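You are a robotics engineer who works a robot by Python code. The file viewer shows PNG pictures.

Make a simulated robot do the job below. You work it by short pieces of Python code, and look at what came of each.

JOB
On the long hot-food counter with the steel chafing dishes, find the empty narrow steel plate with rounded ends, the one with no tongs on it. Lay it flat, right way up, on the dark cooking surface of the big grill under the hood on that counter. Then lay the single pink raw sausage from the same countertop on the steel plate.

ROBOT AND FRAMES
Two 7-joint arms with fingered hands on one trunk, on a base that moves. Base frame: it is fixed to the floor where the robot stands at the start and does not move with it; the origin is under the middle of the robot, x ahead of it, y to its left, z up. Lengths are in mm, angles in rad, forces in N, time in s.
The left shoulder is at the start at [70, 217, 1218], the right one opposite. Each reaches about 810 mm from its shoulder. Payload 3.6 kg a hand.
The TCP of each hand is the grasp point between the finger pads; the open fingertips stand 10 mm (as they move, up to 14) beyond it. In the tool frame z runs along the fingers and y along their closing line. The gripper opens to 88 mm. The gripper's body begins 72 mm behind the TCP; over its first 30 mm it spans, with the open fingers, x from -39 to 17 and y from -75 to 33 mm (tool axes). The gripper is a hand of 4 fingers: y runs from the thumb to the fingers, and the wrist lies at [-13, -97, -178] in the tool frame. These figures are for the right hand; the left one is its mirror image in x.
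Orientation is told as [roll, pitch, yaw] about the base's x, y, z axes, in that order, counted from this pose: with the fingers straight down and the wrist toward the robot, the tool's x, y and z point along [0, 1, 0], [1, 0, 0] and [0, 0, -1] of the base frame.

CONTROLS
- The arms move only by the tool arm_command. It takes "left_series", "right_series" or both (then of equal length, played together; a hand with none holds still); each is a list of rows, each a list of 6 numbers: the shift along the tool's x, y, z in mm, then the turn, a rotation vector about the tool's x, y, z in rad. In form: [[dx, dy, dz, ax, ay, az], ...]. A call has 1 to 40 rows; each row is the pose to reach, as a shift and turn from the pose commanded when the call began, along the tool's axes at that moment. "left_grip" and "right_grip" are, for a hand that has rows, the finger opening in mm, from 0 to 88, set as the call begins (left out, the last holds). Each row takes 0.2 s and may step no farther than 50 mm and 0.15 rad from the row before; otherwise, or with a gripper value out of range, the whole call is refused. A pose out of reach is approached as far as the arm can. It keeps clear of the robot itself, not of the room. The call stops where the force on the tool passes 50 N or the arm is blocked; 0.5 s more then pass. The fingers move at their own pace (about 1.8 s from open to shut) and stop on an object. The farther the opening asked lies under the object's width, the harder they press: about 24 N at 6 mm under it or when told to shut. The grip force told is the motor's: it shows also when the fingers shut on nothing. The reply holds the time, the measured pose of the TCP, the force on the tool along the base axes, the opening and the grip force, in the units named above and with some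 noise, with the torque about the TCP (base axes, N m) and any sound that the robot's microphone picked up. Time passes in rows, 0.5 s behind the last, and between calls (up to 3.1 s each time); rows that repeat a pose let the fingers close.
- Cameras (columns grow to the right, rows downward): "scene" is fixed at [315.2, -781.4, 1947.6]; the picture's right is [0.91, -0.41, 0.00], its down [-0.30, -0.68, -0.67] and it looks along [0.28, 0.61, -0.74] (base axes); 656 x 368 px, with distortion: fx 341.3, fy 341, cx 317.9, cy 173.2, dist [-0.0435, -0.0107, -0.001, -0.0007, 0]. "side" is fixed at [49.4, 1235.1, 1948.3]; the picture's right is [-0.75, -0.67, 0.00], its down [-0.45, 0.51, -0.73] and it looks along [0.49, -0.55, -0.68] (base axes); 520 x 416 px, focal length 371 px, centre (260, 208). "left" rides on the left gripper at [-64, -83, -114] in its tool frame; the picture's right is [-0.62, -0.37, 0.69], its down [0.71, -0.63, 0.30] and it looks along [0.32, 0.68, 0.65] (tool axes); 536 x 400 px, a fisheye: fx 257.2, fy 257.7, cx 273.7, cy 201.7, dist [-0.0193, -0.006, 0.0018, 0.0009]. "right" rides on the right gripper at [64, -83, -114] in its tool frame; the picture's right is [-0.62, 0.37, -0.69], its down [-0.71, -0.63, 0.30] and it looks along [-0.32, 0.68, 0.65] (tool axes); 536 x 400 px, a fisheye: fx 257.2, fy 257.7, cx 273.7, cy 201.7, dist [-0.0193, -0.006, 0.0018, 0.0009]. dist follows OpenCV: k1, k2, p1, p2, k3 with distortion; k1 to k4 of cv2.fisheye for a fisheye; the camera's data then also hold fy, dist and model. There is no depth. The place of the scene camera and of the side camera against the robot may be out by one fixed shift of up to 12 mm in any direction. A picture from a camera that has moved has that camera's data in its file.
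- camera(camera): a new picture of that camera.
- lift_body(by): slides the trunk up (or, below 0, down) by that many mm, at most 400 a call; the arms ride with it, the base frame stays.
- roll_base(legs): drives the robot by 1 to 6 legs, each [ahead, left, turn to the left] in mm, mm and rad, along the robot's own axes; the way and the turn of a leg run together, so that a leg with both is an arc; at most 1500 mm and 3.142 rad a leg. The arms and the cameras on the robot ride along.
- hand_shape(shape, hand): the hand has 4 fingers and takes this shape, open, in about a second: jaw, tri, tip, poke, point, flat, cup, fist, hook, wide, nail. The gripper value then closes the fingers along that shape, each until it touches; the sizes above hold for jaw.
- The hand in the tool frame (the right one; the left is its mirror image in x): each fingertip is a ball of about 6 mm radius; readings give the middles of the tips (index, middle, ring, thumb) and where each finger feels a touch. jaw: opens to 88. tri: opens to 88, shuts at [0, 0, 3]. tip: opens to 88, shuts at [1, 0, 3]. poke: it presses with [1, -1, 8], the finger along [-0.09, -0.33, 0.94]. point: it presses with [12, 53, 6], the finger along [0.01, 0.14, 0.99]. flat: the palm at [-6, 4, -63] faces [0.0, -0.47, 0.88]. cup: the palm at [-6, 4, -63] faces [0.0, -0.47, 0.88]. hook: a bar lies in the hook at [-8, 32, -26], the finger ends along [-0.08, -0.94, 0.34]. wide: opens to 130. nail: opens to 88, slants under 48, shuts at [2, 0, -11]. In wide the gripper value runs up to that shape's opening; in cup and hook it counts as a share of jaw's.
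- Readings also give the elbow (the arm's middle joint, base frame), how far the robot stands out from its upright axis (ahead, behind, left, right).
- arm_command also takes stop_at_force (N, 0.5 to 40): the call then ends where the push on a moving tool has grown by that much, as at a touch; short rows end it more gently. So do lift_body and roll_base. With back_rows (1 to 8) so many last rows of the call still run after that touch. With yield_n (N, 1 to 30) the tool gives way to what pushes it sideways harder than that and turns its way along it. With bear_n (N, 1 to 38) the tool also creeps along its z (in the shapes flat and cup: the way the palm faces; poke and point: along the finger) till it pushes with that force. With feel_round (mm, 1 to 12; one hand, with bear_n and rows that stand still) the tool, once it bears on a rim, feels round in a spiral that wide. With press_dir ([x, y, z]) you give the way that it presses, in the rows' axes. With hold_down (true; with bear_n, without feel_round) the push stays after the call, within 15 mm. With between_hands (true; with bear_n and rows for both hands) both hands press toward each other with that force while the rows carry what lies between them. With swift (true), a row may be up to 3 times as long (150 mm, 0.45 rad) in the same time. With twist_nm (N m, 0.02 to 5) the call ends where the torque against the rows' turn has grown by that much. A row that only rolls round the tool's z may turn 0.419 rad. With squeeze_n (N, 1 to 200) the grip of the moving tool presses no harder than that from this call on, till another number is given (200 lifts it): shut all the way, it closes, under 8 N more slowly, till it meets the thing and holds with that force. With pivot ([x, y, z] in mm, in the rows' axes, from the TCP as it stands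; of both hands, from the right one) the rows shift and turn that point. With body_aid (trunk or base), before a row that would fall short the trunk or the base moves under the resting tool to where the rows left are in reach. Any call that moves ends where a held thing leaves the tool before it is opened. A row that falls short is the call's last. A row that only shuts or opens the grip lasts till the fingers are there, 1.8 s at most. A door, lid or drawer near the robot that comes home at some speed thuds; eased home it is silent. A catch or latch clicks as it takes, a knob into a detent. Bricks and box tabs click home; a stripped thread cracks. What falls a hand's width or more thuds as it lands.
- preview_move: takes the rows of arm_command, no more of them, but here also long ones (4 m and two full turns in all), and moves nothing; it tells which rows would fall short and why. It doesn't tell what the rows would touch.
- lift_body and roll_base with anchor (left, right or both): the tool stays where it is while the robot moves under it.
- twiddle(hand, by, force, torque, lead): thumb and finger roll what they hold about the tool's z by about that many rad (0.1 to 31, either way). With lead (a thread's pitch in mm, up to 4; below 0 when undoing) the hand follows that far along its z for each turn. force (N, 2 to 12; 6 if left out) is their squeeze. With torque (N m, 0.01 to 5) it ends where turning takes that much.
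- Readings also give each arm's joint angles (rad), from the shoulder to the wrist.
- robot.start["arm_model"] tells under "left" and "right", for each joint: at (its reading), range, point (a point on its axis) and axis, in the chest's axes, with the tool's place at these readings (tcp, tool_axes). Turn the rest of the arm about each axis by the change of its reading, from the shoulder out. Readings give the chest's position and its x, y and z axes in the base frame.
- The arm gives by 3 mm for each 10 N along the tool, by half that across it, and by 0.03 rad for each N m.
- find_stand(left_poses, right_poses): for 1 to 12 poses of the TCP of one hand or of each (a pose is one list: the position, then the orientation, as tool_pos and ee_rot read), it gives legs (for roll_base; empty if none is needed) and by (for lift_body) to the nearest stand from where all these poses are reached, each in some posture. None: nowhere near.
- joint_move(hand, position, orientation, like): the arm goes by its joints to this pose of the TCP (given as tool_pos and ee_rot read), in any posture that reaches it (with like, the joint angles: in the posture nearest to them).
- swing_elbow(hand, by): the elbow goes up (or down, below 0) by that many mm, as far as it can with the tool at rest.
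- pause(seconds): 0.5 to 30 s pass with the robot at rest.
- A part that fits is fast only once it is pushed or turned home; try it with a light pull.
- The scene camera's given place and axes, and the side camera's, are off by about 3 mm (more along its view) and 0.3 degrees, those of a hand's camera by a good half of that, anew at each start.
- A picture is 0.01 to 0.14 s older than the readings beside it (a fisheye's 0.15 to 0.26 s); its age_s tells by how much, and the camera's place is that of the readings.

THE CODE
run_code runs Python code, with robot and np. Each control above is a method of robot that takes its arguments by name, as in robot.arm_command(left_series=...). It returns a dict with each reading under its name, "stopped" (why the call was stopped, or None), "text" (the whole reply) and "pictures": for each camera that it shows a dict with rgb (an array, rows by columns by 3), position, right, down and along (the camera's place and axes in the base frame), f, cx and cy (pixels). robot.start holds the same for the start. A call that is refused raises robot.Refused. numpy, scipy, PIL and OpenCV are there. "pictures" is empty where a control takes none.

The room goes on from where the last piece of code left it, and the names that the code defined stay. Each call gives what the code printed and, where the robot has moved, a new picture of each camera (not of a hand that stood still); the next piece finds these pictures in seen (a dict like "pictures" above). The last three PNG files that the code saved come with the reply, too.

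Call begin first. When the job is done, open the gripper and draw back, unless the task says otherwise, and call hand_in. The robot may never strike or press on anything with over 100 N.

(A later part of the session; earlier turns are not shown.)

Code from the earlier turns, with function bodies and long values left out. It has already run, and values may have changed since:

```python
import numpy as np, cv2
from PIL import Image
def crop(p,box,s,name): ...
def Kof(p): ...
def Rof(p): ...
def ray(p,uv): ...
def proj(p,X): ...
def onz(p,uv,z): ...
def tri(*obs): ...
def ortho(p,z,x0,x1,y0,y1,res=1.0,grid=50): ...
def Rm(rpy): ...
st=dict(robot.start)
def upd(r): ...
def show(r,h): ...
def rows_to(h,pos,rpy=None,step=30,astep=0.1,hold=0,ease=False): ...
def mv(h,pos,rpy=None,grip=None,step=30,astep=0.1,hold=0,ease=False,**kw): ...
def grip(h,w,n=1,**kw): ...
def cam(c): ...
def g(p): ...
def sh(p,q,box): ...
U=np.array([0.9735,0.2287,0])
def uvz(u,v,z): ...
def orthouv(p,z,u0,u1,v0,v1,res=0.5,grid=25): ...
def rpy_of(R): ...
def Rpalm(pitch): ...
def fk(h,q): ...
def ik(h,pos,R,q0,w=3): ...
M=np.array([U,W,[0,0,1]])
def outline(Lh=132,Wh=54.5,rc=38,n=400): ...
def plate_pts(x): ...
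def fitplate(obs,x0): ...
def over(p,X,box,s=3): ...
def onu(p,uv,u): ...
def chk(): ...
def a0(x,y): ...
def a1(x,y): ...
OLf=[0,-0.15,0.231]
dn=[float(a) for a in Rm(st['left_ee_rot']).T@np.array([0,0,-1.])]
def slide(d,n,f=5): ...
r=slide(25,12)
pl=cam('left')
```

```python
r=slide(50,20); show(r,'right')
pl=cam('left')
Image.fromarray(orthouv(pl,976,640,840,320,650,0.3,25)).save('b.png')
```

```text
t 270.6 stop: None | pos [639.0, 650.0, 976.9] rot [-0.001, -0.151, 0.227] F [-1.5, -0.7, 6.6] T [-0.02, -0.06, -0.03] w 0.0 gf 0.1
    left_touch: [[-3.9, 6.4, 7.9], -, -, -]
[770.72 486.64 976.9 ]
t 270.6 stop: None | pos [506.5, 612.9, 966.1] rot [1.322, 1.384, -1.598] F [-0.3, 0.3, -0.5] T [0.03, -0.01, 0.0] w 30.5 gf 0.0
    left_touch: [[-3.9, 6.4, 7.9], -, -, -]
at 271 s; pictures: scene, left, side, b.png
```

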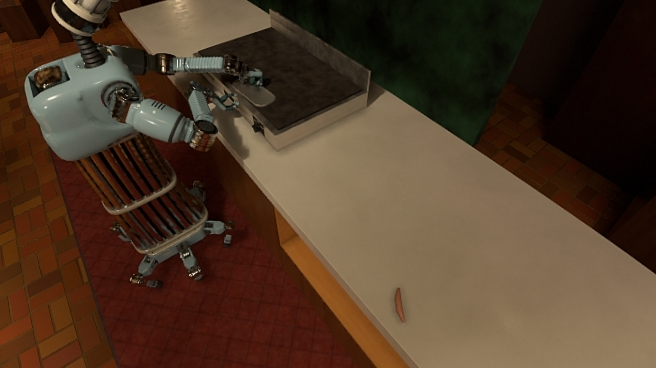

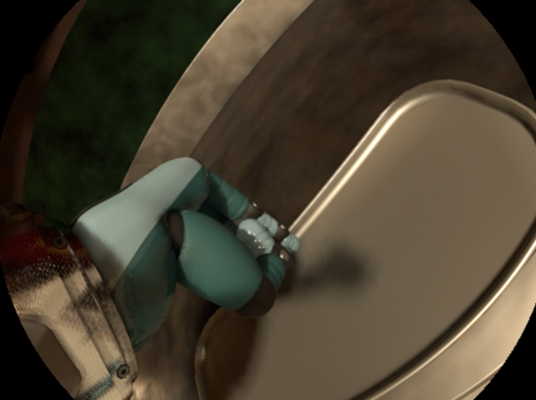

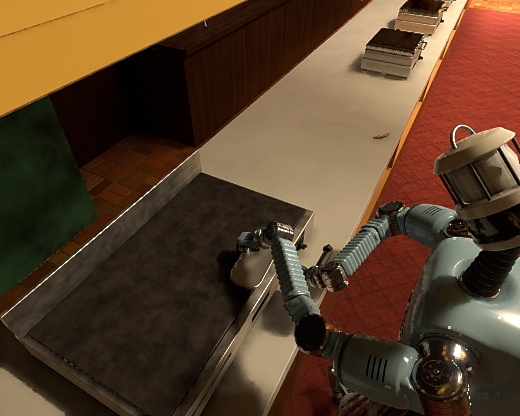

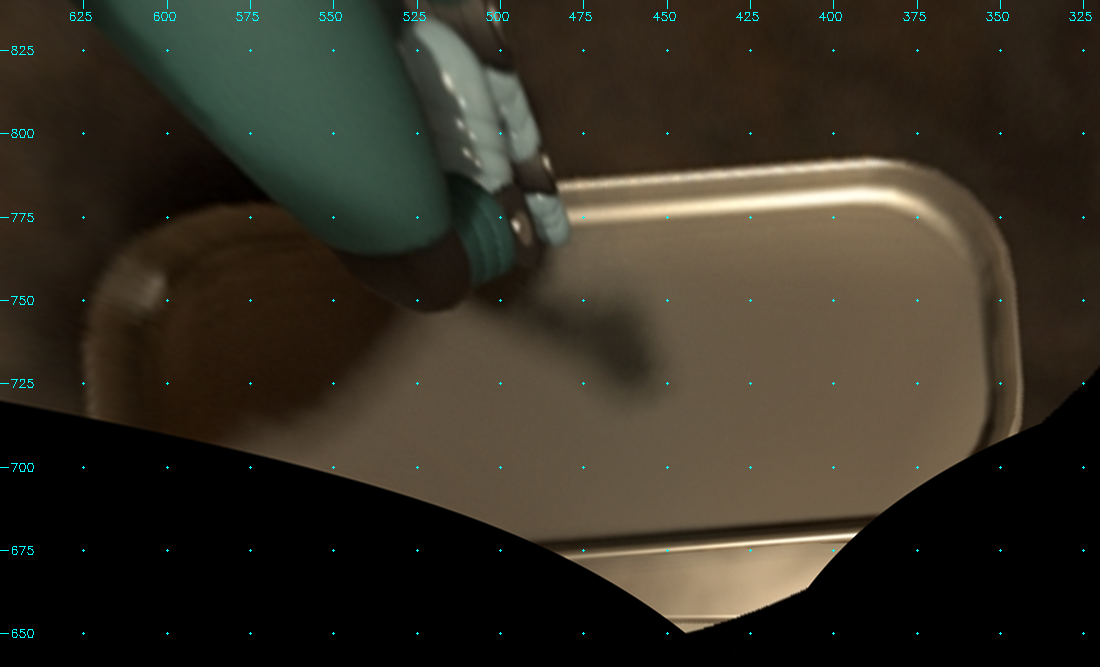

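```python
r=mv('right',uvz(570,440,966),None,step=12,ease=True)
r=mv('right',uvz(550,330,1000),None,step=20,ease=True)
r=mv('left',M.T@(M@st['left_tool_pos']+[-3,0,2.5]),None,step=2)
r=mv('left',M.T@(M@st['left_tool_pos']+[0,14,0]),None,step=4)
r=slide(62,24,4)
r=mv('left',M.T@(M@st['left_tool_pos']+[-8,0,10]),None,step=3)
r=mv('left',uvz(760,560,1060),[0,0,0.231],step=15,ease=True)
pl=cam('left');pr=cam('right')
Image.fromarray(np.vstack([orthouv(p,976,640,880,300,680,0.4,25) for p in (pl,cam('side'))])).save('b.png')
```

```text
t 273.7 stop: None | pos [455.5, 559.1, 964.4] rot [1.32, 1.384, -1.601] F [-0.3, -0.4, 0.2] T [0.0, 0.01, 0.02] w 30.5 gf 0.1
    left_touch: [[-3.9, 6.8, 7.7], -, -, -]
t 275.5 stop: None | pos [457.8, 470.4, 993.2] rot [1.315, 1.383, -1.603] F [-0.8, 0.1, -0.2] T [-0.01, 0.0, -0.01] w 30.5 gf 0.1
    left_touch: [[-4.0, 7.3, 7.8], -, -, -]
t 276.4 stop: None | pos [638.1, 650.1, 976.9] rot [0.0, -0.152, 0.229] F [0.3, -0.5, 1.9] T [-0.02, -0.02, -0.03] w 0.0 gf 0.1
    left_touch: [[-2.6, 8.2, 9.4], -, -, -]
t 277.7 stop: None | pos [634.1, 663.9, 977.7] rot [0.0, -0.154, 0.229] F [0.8, -0.9, 3.0] T [-0.04, -0.02, 0.0] w 0.0 gf 0.0
    left_touch: [[-3.8, 5.7, 9.3], -, -, -]
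t 283.2 stop: None | pos [684.4, 675.1, 976.8] rot [0.0, -0.152, 0.229] F [-1.1, -0.1, 3.7] T [0.0, 0.0, -0.01] w 0.0 gf 0.0
    left_touch: [[-3.9, 7.0, 7.1], -, -, -]
[820.66 500.69 976.8 ]
t 284.4 stop: None | pos [678.2, 674.6, 984.6] rot [0.0, -0.15, 0.231] F [-0.2, -0.7, -1.0] T [0.02, 0.01, 0.02] w 0.0 gf 0.0
t 287.1 stop: None | pos [611.6, 719.6, 1059.3] rot [0.001, 0.002, 0.23] F [0.8, 0.1, -0.1] T [-0.01, 0.01, -0.03] w 0.0 gf 0.2
at 287 s; pictures: scene, right, left, side, b.png
```

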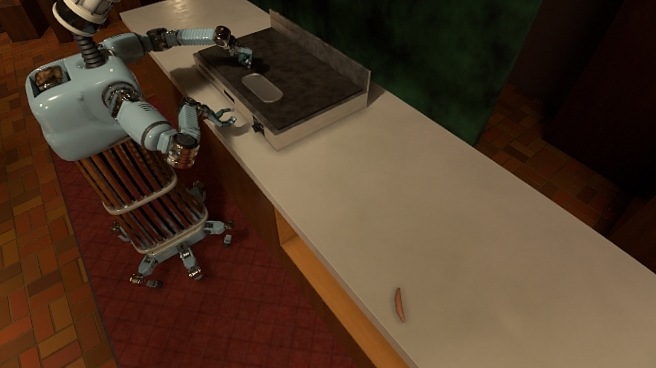

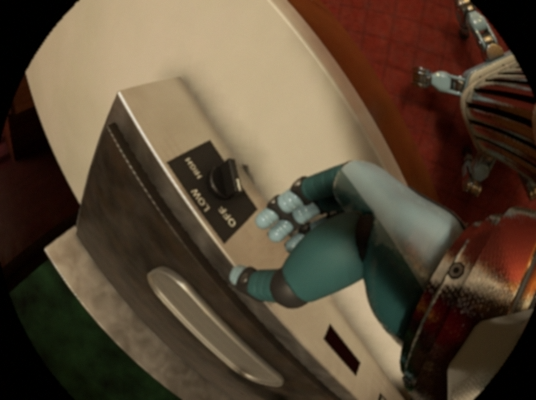

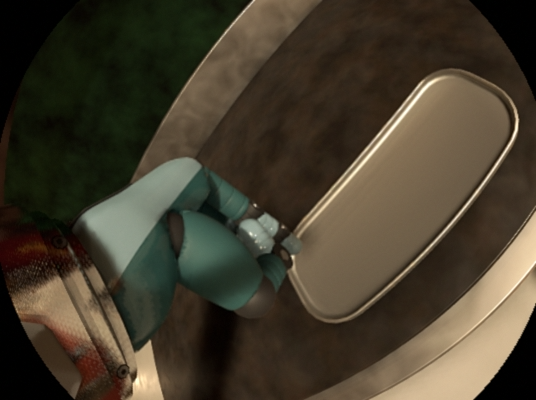

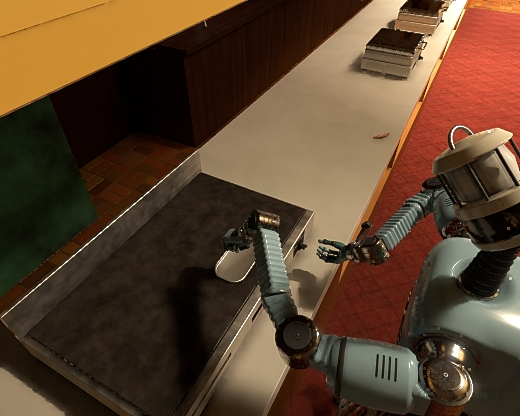

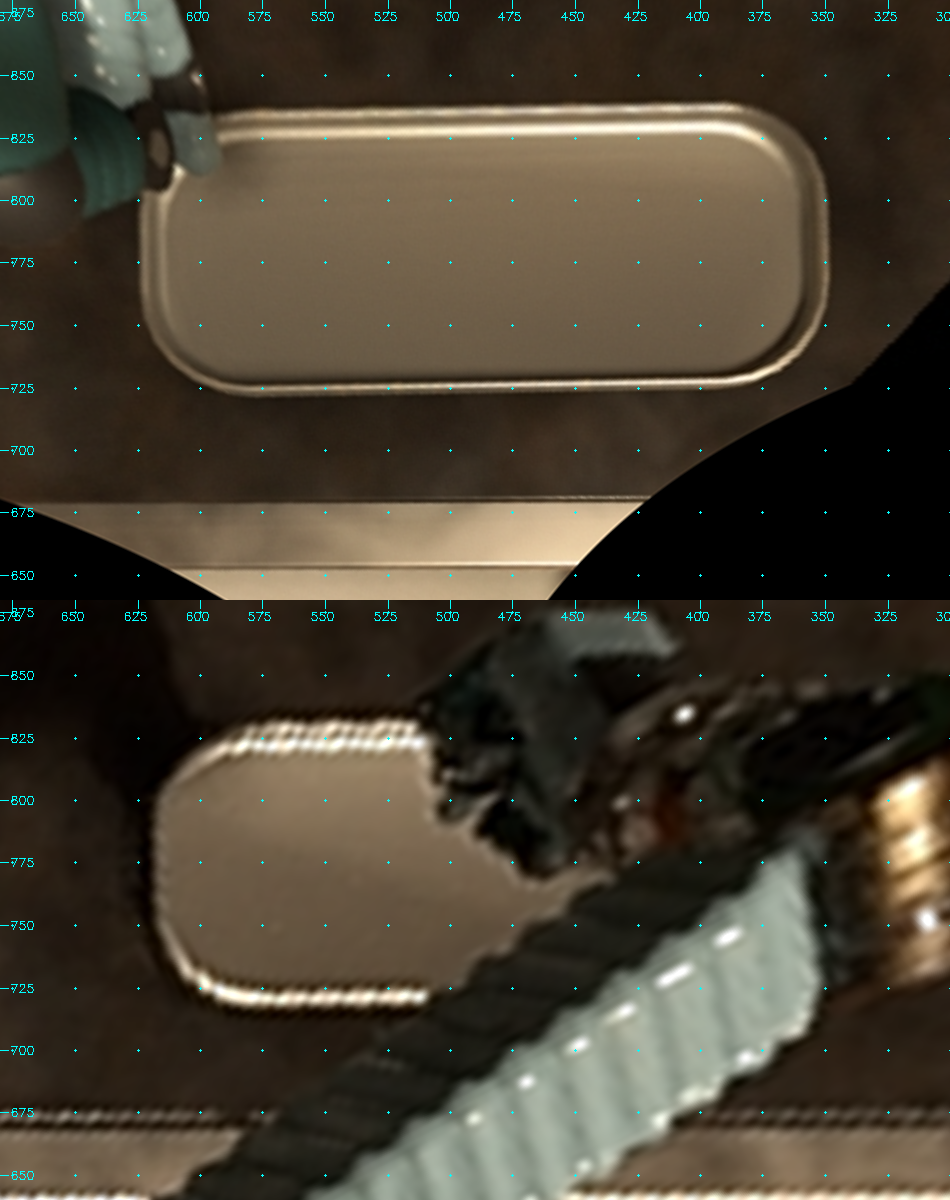

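```python
r=mv('left',uvz(530,740,1100),[0,0,0.231],ease=True)
r=upd(robot.roll_base(legs=[[-110,0,0]])); print(r['robot x, y, heading'],M@r['right_tool_pos'],r['right_joint angles'])
r=upd(robot.hand_shape(shape='jaw',hand='left'))
q0=np.array(st['right_joint angles'])
tgt=uvz(470,320,1060)
q1,e=ik('right',tgt,Rm([0,0,0.231]),np.array([0.258,1.138,-0.169,2.349,0.88,-1.48,0.757]));print(q1,e)
low=1e9;far=0
for f in np.linspace(0,1,7):
    p,Rr,pts=fk('right',q0+(q1-q0)*f); c=p+Rr@np.array([64,-83,-114]); print(M@p,'cam',M@c); low=min(low,p[2],c[2]); far=max(far,p@U)
if low>950 and far<540:
    r=upd(robot.joint_move(hand='right',position=[float(a) for a in tgt],orientation=[0,0,0.231],like=[float(a) for a in q1])); show(r,'right'); print(r['right_joint angles'])
```

```text
t 290.6 stop: None | pos [347.4, 842.2, 1103.1] rot [0.001, 0.001, 0.23] F [-1.1, 0.2, 0.3] T [0.03, 0.02, 0.01] w 0.0 gf 0.1
[-139.2, 548.7, 0.239] [440.89 353.33 992.2 ] [0.838, 1.271, -1.388, 2.506, 0.124, -1.361, -1.801]
[ 1.23  1.37 -1.16  2.25  1.06 -1.26  0.93] 0.02987378542131667
[442.42 352.9  993.13] cam [ 332.47  306.18 1091.66]
[452.5  323.69 995.53] cam [ 325.57  285.5  1075.6 ]
[456.28 302.53 997.52] cam [ 317.06  287.   1063.54]
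[ 456.7   292.58 1001.69] cam [ 315.46  308.1  1063.24]
[ 457.43  294.29 1011.46] cam [ 326.74  339.83 1080.92]
[ 461.46  305.06 1030.19] cam [ 352.    369.34 1118.89]
[ 470.03  320.   1060.  ] cam [ 387.02  383.97 1174.  ]
t 299.2 stop: None | pos [383.9, 419.2, 1060.3] rot [0.0, 0.005, 0.236] F [0.0, -0.4, 0.4] T [0.01, 0.01, 0.0] w 30.5 gf 0.0
[1.112, 1.354, -1.037, 2.246, 1.052, -1.283, 0.908]
at 300 s; pictures: scene, right, left, side
```

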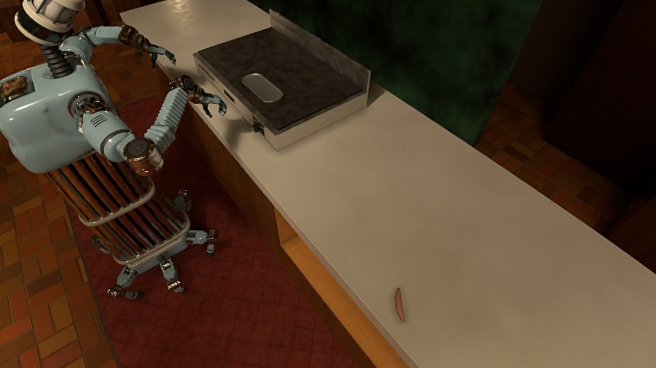

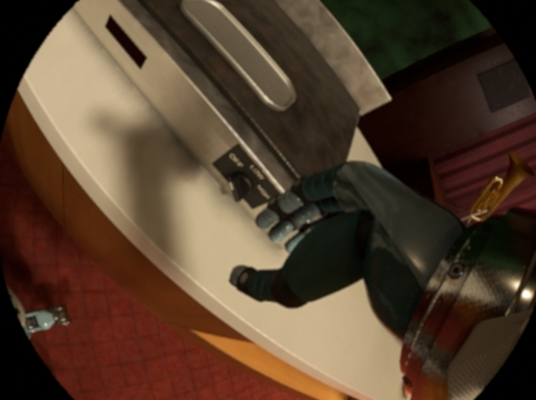

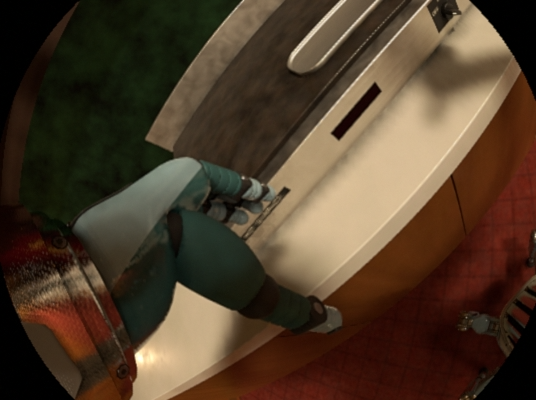

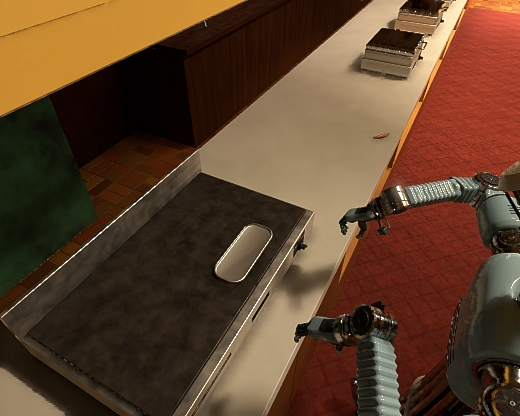

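```python
r=upd(robot.roll_base(legs=[[0,0,-0.007],[0,-965,0],[60,0,0]])); print(r['stopped'],r['robot x, y, heading'],M@np.r_[r['robot x, y, heading'][:2],0],M@r['right_tool_pos'])
SV=[cam('right')]
r=mv('right',uvz(570,-710,970),[0,0,-0.1],grip=60,ease=True,hold=2); SV.append(cam('right'))
r=mv('right',uvz(590,-672,930),[0,0,-0.44],ease=True,hold=2); SV.append(cam('right'))
Image.fromarray(np.vstack([np.hstack([orthouv(p,z,530,660,-740,-590,0.3,25) for p in SV]) for z in (858,864)])).save('b.png')
```

```text
None [127.0, -382.3, 0.203] [  36.2  -401.21    0.  ] [ 508.29 -661.48 1059.4 ]
t 319.1 stop: None | pos [716.6, -558.5, 971.4] rot [-0.006, -0.002, -0.099] F [-0.5, 0.2, -0.6] T [0.0, 0.01, 0.02] w 59.3 gf 0.0
t 322.2 stop: None | pos [727.5, -518.2, 929.1] rot [0.007, 0.004, -0.44] F [-0.3, -0.4, 0.2] T [0.01, -0.02, 0.02] w 59.3 gf 0.0
at 323 s; pictures: scene, right, left, side, b.png
```

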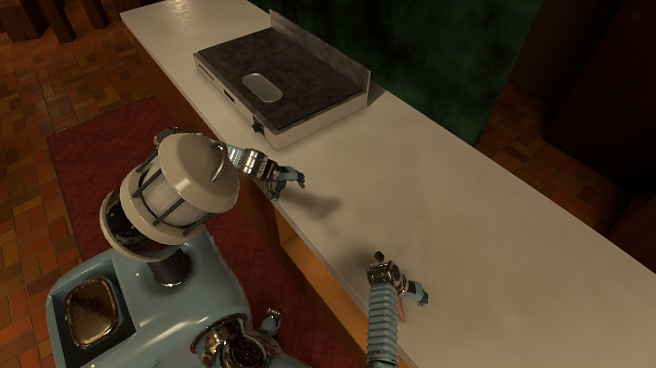

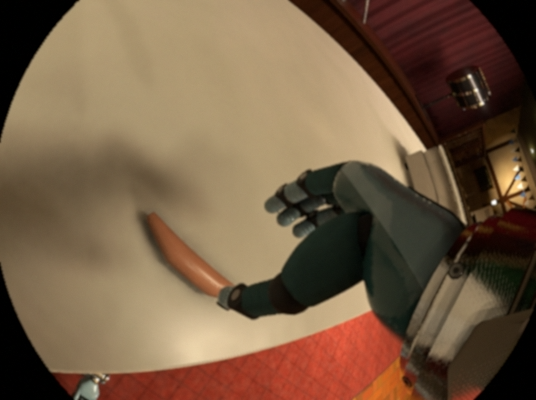

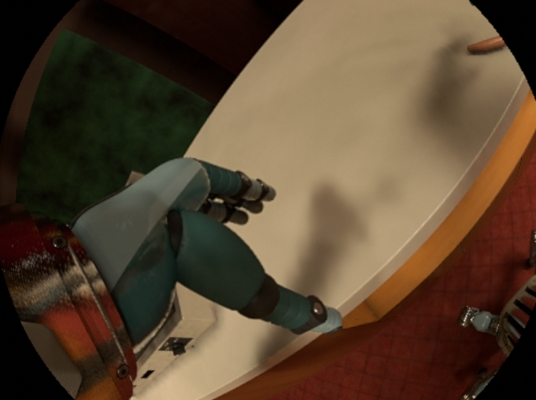

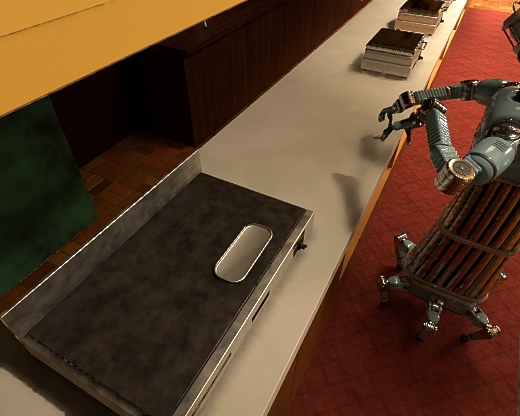

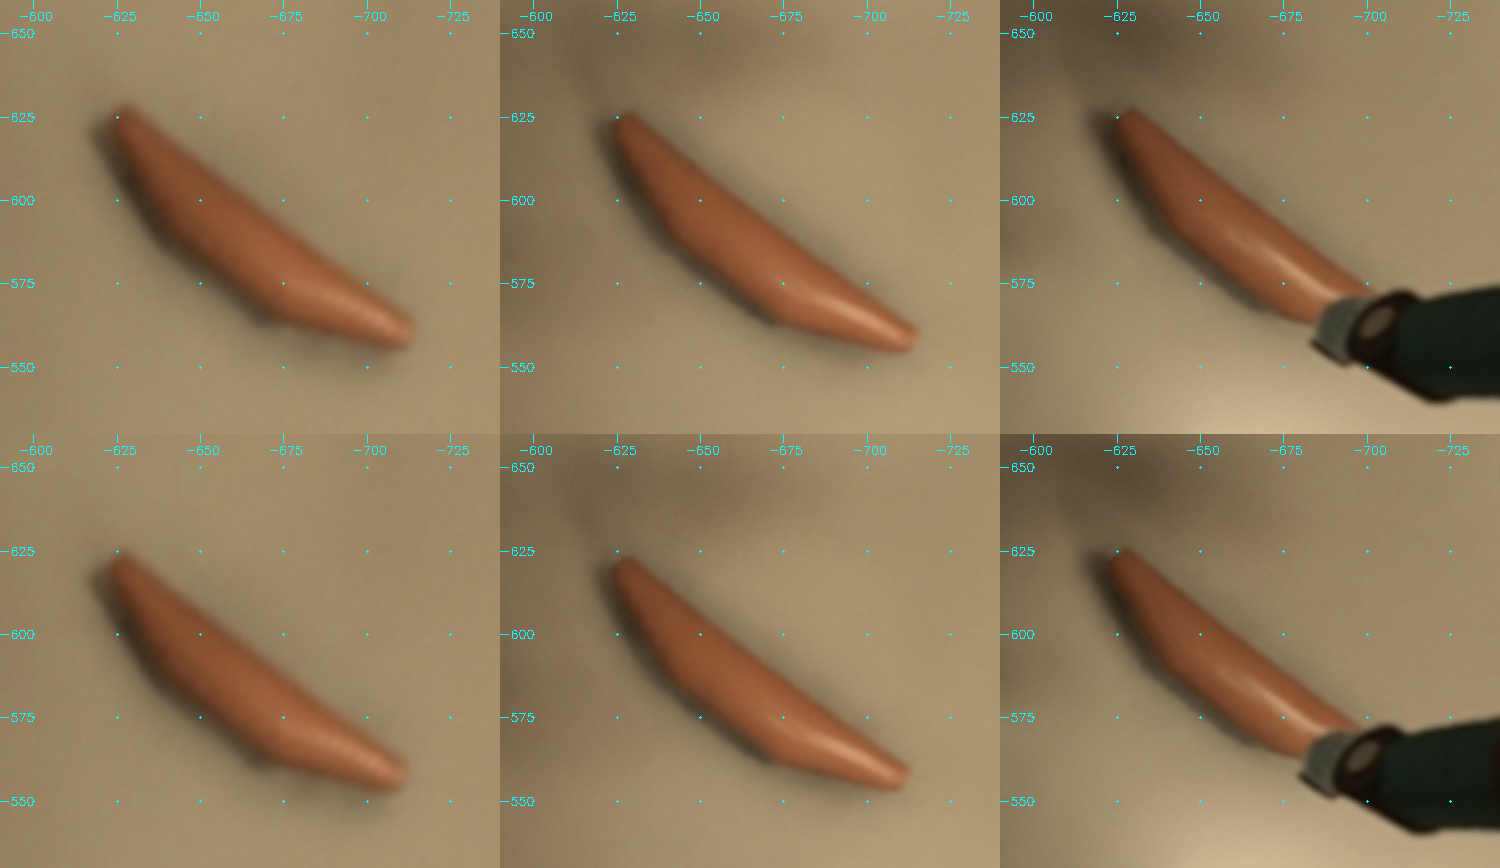

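```python
OS=[0,0,-0.43]
r=mv('right',uvz(585.5,-663,885),OS,grip=46,step=10,hold=2)
p1=cam('right')
r=mv('right',uvz(585.5,-663,857),OS,step=2,stop_at_force=2)
print(M@r['right_tool_pos'])
if r['stopped']: r=upd(robot.arm_command(right_series=[[0,0,-1.5,0,0,0]])); show(r,'right')
p2=cam('right')
Image.fromarray(np.hstack([orthouv(p,858,520,660,-740,-590,0.25,25) for p in (p1,p2)])).save('b.png')
```

```text
t 326.9 stop: None | pos [722.8, -512.4, 883.5] rot [-0.005, 0.003, -0.433] F [0.3, 0.1, 0.2] T [-0.02, 0.02, -0.02] w 45.5 gf 0.0
t 331.8 stop: stopped in row 14 (right hand): the force on the tool changed by as much as was asked; the commanded pose now lies on the row's line, as far along as the tool got | pos [719.6, -513.1, 860.3] rot [-0.001, -0.003, -0.426] F [-0.1, 0.2, 1.0] T [-0.03, -0.03, -0.01] w 45.9 gf 0.1
    right_touch: [-, [-5.7, 29.1, 10.5], -, -]
[ 583.18 -664.08  860.3 ]
t 332.8 stop: None | pos [721.1, -513.9, 860.7] rot [-0.001, -0.003, -0.427] F [-0.3, 0.6, -0.2] T [-0.01, 0.0, 0.04] w 45.9 gf 0.0
at 334 s; pictures: scene, right, side, b.png
```

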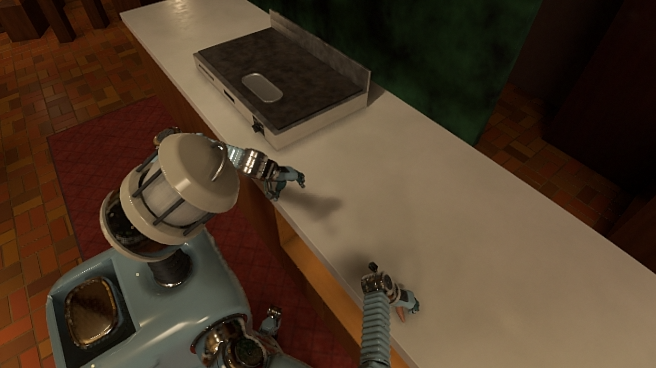

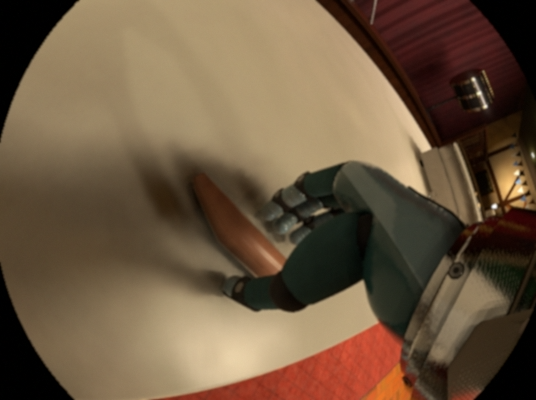

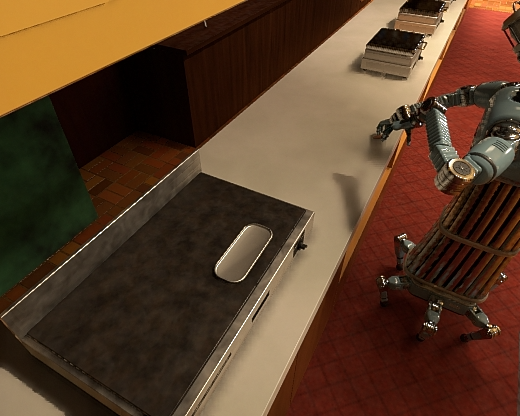

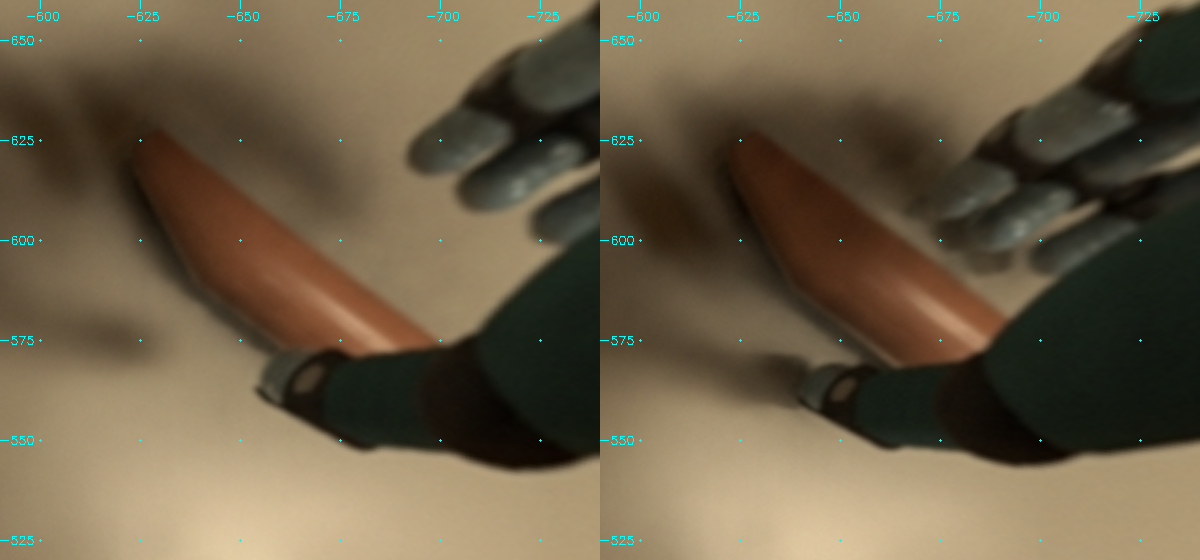

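```python
r=grip('right',0,10,squeeze_n=6)
r=upd(robot.pause(seconds=1)); show(r,'right'); print(r['right_fingertips'])
pa=cam('right')
r=upd(robot.arm_command(right_series=[[0,0,-3*i,0,0,0] for i in range(1,5)])); show(r,'right')
r=upd(robot.pause(seconds=3)); show(r,'right'); print(r['right_fingertips'])
pb=cam('right')
Image.fromarray(np.hstack([p['rgb'][130:330,160:380] for p in (pa,pb)])).resize((1540,700),Image.BICUBIC).save('a.png')
```

```text
t 339.2 stop: None | pos [721.0, -513.9, 860.9] rot [-0.001, -0.003, -0.427] F [0.7, 0.0, 0.2] T [0.01, -0.01, 0.03] w 16.8 gf 6.0
    right_touch: [[5.5, 9.8, 1.5], [-8.6, 8.7, 2.1], [-21.7, 8.0, 1.0], [0.2, -14.4, 1.7]]
   tips [[5.5, 13.4, 3.0], [-8.9, 13.2, 2.7], [-22.8, 12.1, -0.4], [1.3, -18.3, 3.3]]
t 340.6 stop: None | pos [721.1, -513.9, 860.8] rot [-0.001, -0.003, -0.427] F [0.6, 0.0, -0.5] T [-0.04, 0.03, -0.01] w 16.6 gf 6.0
    right_touch: [[5.1, 9.9, 2.8], [-8.9, 8.0, 2.1], [-23.6, 7.0, 0.9], [0.0, -13.4, 1.9]]
[[5.2, 13.0, 4.7], [-8.9, 13.2, 2.7], [-22.8, 12.1, -0.4], [0.4, -18.2, 2.7]]
t 342.8 stop: None | pos [720.8, -514.8, 873.0] rot [-0.001, -0.003, -0.427] F [0.7, -0.2, -0.8] T [0.05, 0.0, 0.03] w 16.5 gf 6.0
    right_touch: [[4.5, 10.3, 1.5], [-8.7, 8.9, 3.1], [-22.8, 8.5, 0.8], [0.2, -13.2, 1.8]]
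t 346.2 stop: None | pos [720.7, -514.5, 872.8] rot [-0.001, -0.003, -0.427] F [0.6, -0.5, -1.2] T [-0.01, 0.0, -0.01] w 17.2 gf 6.0
    right_touch: [[5.2, 9.5, 1.4], [-8.5, 9.4, 3.4], [-22.9, 8.6, 1.5], [-0.5, -12.1, 1.0]]
[[5.2, 13.0, 4.7], [-8.7, 13.3, 3.5], [-22.8, 12.1, -0.4], [-0.3, -17.2, 2.1]]
at 347 s; pictures: scene, right, side, a.png
```

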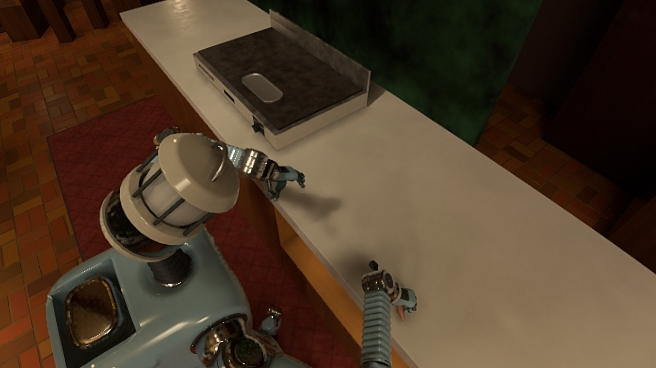

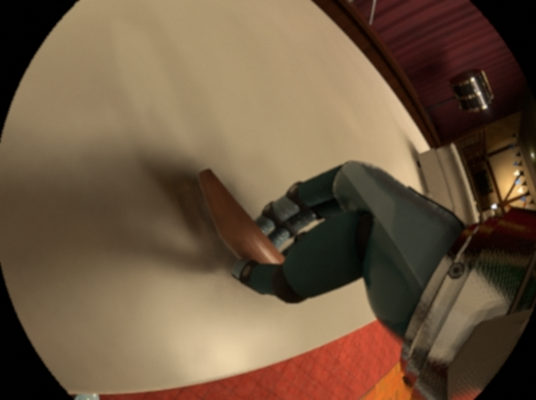

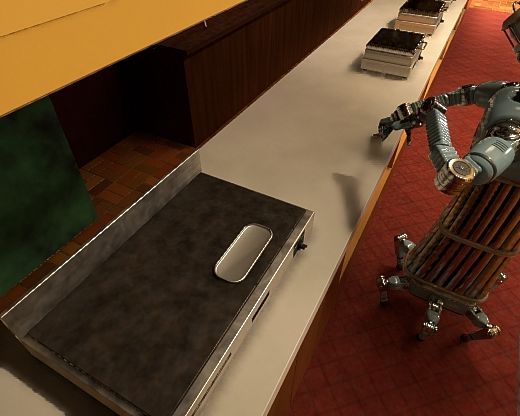

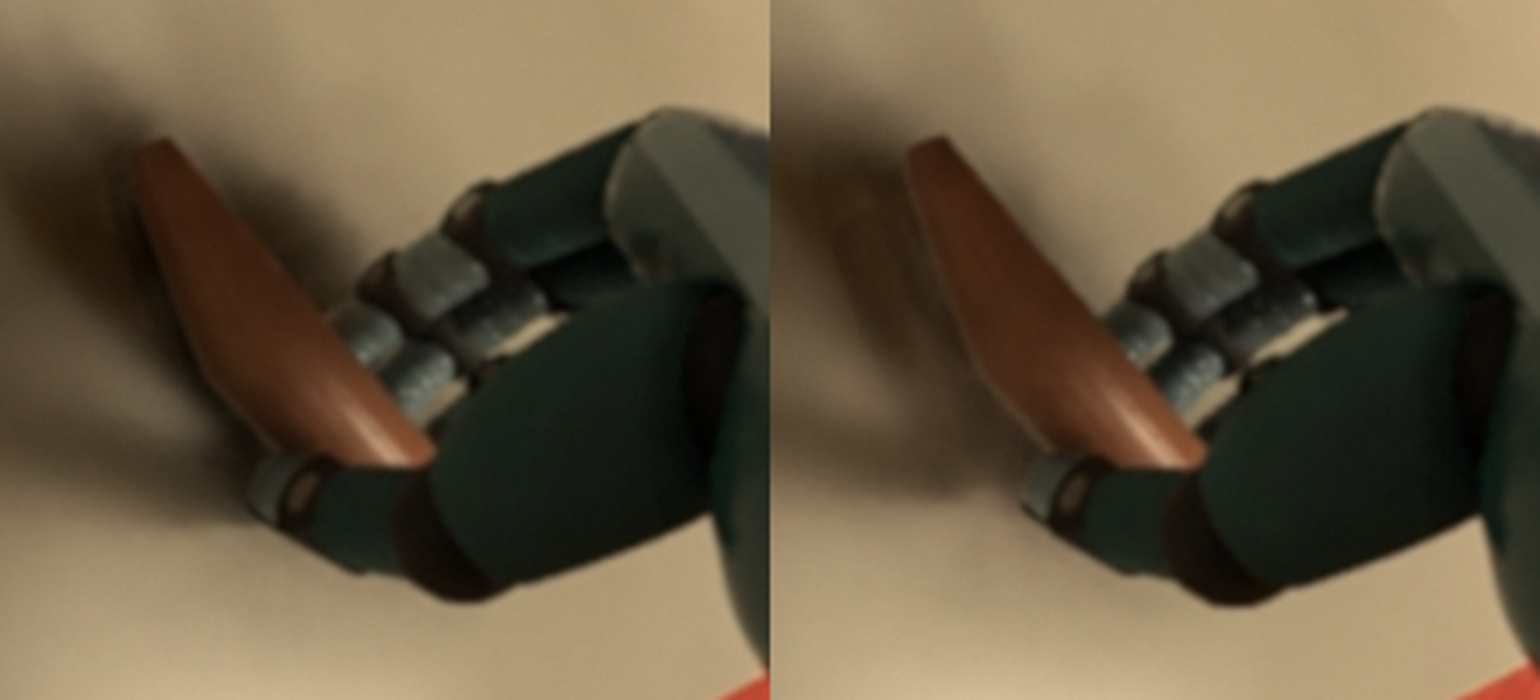

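```python
def chk():
    q=cam('right'); print('      img',sh(pa,q,(192,165,222,205)),'tips',st['right_fingertips']); return q
r=mv('right',uvz(610,-640,878),[0,0,0.231],step=8,astep=0.07,ease=True); q=chk()
r=upd(robot.pause(seconds=4)); show(r,'right'); q=chk()
if not r['stopped'] and r['right_grip_width']>14:
    r=mv('right',uvz(610,-640,1020),[0,0,0.231],step=14,ease=True); q=chk()
Image.fromarray(np.hstack([p['rgb'][130:330,160:380] for p in (pb,q)])).resize((1540,700),Image.BICUBIC).save('a.png')
```

```text
t 352.7 stop: None | pos [740.2, -483.7, 878.0] rot [0.0, -0.003, 0.232] F [-0.2, 0.0, 0.4] T [-0.03, -0.02, 0.01] w 17.5 gf 5.7
    right_touch: [[3.9, 8.2, 2.0], [-8.7, 9.9, 2.2], [-22.4, 6.5, 0.6], [0.1, -14.1, 0.7]]
      img (15, -15, 0.81) tips [[4.3, 12.8, 3.0], [-8.4, 13.1, 3.4], [-22.8, 12.1, -0.4], [-0.9, -17.1, 2.0]]
t 357.7 stop: None | pos [740.1, -483.7, 877.9] rot [0.0, -0.003, 0.232] F [0.2, -0.5, 0.6] T [0.03, 0.02, 0.03] w 17.5 gf 5.8
    right_touch: [[4.7, 9.2, 1.3], [-8.5, 9.4, 2.0], [-22.8, 6.6, 0.6], [-0.4, -13.9, 0.9]]
      img (15, -15, 0.8) tips [[4.3, 12.8, 3.0], [-8.4, 13.1, 3.4], [-22.8, 12.1, -0.4], [-0.9, -17.1, 2.0]]
t 362.1 stop: None | pos [740.8, -483.2, 1019.8] rot [0.0, -0.003, 0.232] F [0.3, -0.3, -0.2] T [0.01, -0.01, 0.0] w 16.6 gf 6.4
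    right_touch: [[6.4, 9.4, 2.4], [-8.8, 8.9, 3.2], [-23.1, 8.6, 1.4], [0.3, -13.9, 0.9]]
      img (15, 14, 0.79) tips [[5.8, 13.1, 4.1], [-9.4, 13.4, 4.2], [-22.8, 12.1, -0.4], [-0.9, -17.1, 2.0]]
at 363 s; pictures: scene, right, side, a.png
```

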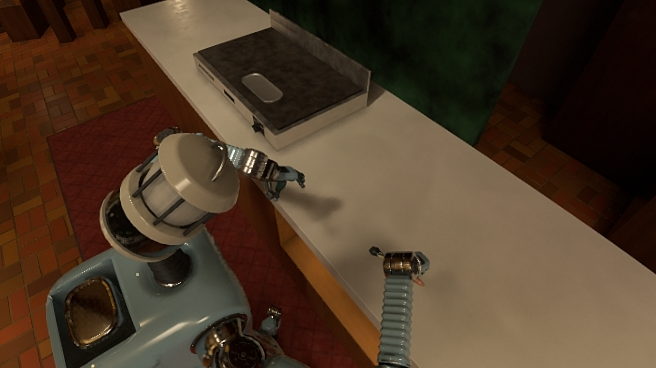

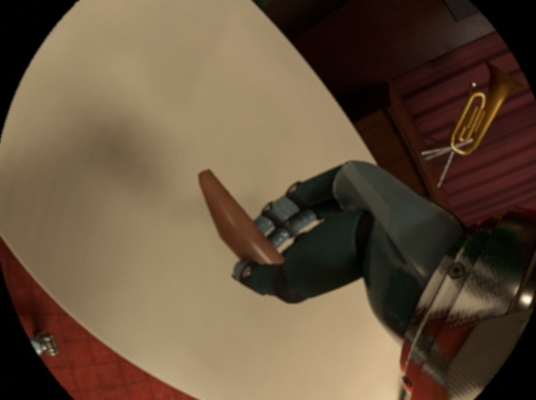

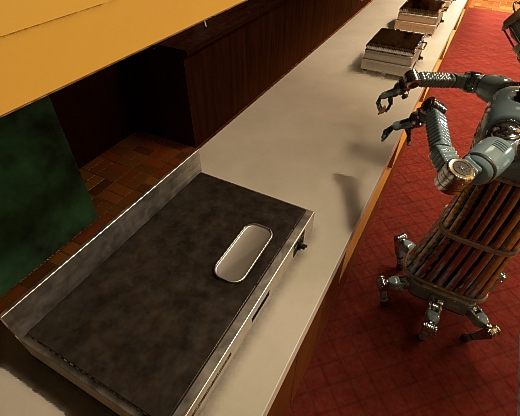

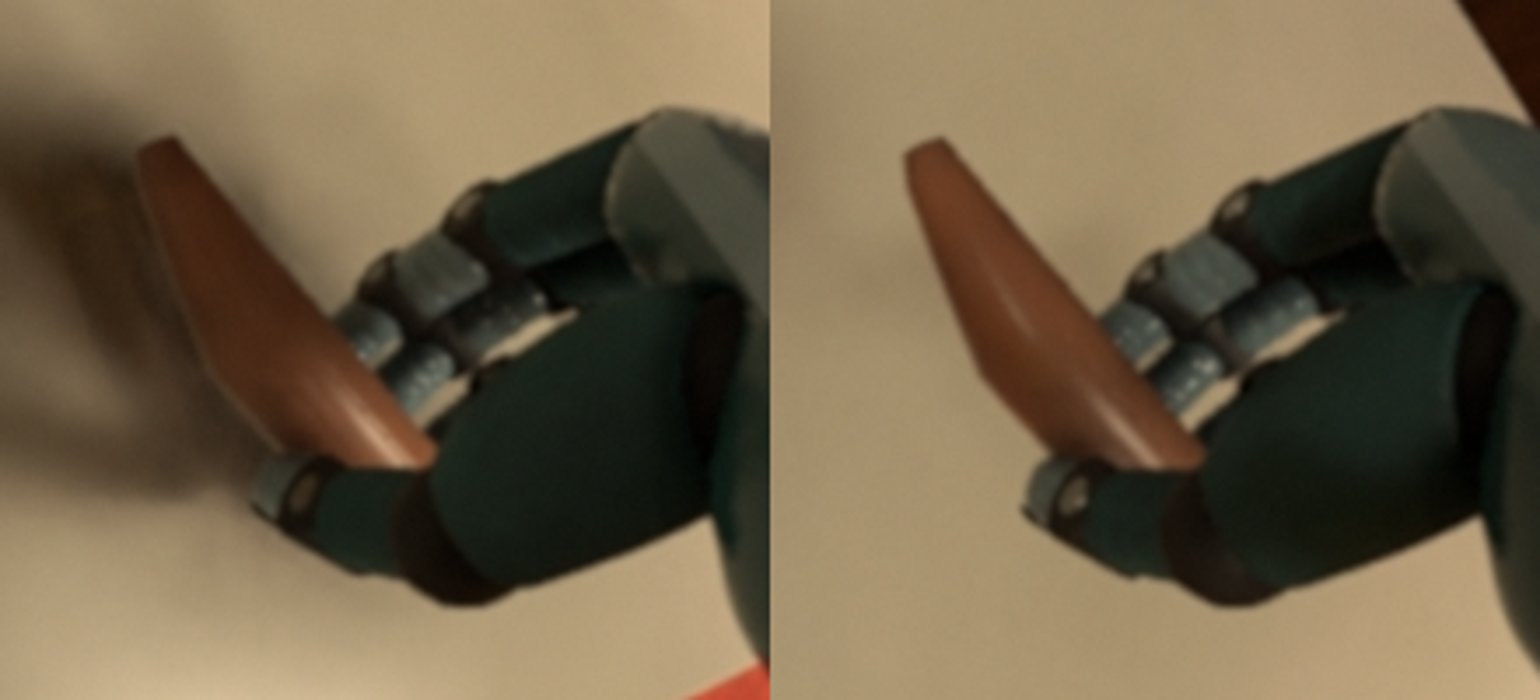

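```python
def base(): b=st['robot x, y, heading']; return np.r_[(M@np.r_[b[:2],0])[:2],b[2]]
r=upd(robot.roll_base(legs=[[0,0,0.026],[0,550,0]],stop_at_force=12)); show(r,'right'); print(base(),M@r['right_tool_pos'])
if not r['stopped']:
    b=base()
    r=upd(robot.roll_base(legs=[[0,0,float(0.231-b[2])],[float(40-b[0]),float(690-b[1]),0]],stop_at_force=12)); show(r,'right'); print(base(),M@r['right_tool_pos'])
```

```text
t 378.1 stop: None | pos [612.1, 93.5, 1022.0] rot [0.0, -0.005, 0.257] F [0.5, -0.8, -0.5] T [0.01, 0.02, -0.01] w 17.2 gf 6.1
    right_touch: [[5.5, 8.6, 1.6], [-8.0, 8.2, 1.1], [-23.2, 7.0, 0.5], [-1.1, -14.3, 1.8]]
[ 36.91 171.09   0.23] [ 617.26  -48.97 1022.  ]
t 389.6 stop: None | pos [495.7, 597.3, 1020.6] rot [0.0, -0.004, 0.255] F [0.6, -0.8, -0.1] T [0.0, 0.02, -0.01] w 17.2 gf 6.1
    right_touch: [[5.0, 8.9, 1.4], [-9.9, 9.5, 2.0], [-23.0, 6.9, 0.9], [0.1, -13.5, 1.7]]
[ 41.35 687.16   0.23] [ 619.17  468.1  1020.6 ]
at 390 s; pictures: scene, right, left, side
```

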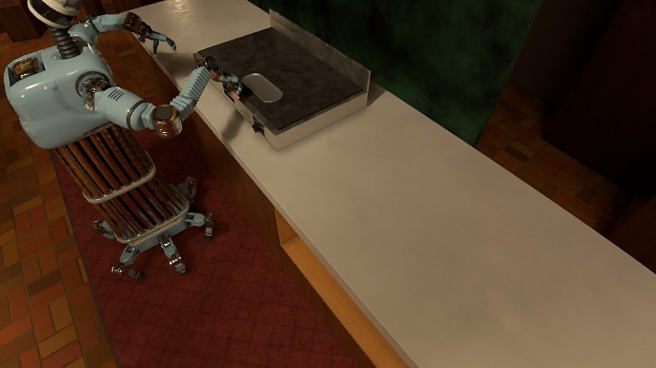

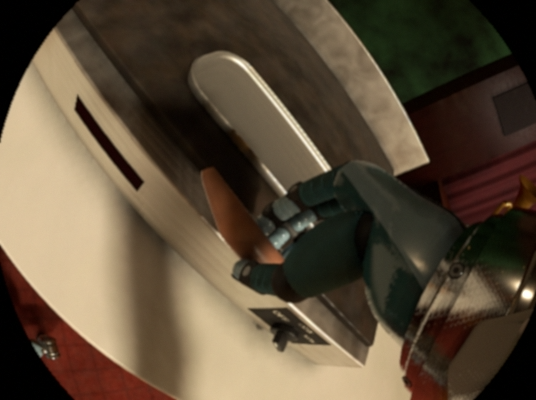

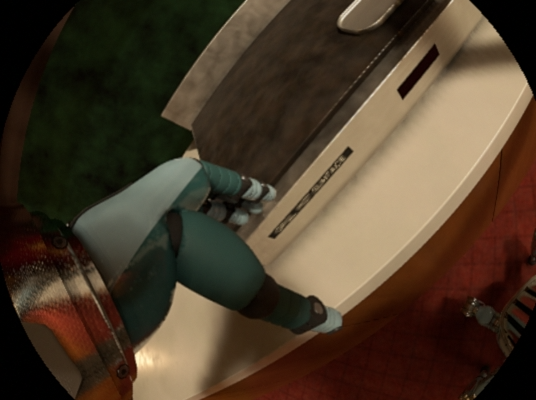

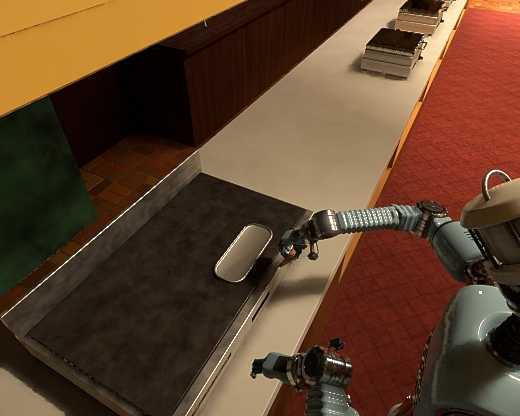

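```python
r=upd(robot.roll_base(legs=[[65,0,0]],stop_at_force=12)); show(r,'right'); print(base())
pv=robot.preview_move(right_series=rows_to('right',uvz(781,488,980),[0,0,0.26])); print(pv['text'])
r=mv('right',uvz(781,488,1015),[0,0,0.26],step=12,ease=True,hold=1)
print(M@r['right_tool_pos'],r['right_joint angles'],M@r['right_elbow'])
p1=cam('right')
Image.fromarray(orthouv(p1,976,660,880,320,660,0.33,25)).save('b.png')
```

```text
t 394.6 stop: None | pos [558.6, 612.3, 1020.9] rot [0.002, -0.005, 0.255] F [-0.3, -0.7, -0.6] T [0.01, -0.01, -0.01] w 17.2 gf 6.0
    right_touch: [[5.1, 8.5, 2.0], [-9.2, 8.6, 2.2], [-22.6, 7.2, 1.3], [0.3, -13.0, 2.2]]
[101.27 693.42   0.23]
every row is in reach
right fingertips at the last pose, as now bent (base frame): [[660.0, 663.0, 976.0], [664.0, 650.0, 977.0], [666.0, 636.0, 980.0], [632.0, 650.0, 978.0]]
t 398.7 stop: None | pos [648.2, 655.2, 1013.8] rot [0.001, -0.002, 0.258] F [0.2, 0.0, 0.1] T [-0.03, -0.02, -0.02] w 17.2 gf 5.8
    right_touch: [[5.1, 9.6, 1.8], [-9.6, 8.9, 1.7], [-22.9, 7.2, 0.5], [0.8, -13.7, 2.6]]
[ 780.87  489.59 1013.8 ] [1.236, 0.661, -1.141, 1.314, 0.909, -1.157, 0.597] [ 398.82  325.11 1156.8 ]
at 400 s; pictures: scene, right, left, side, b.png
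```

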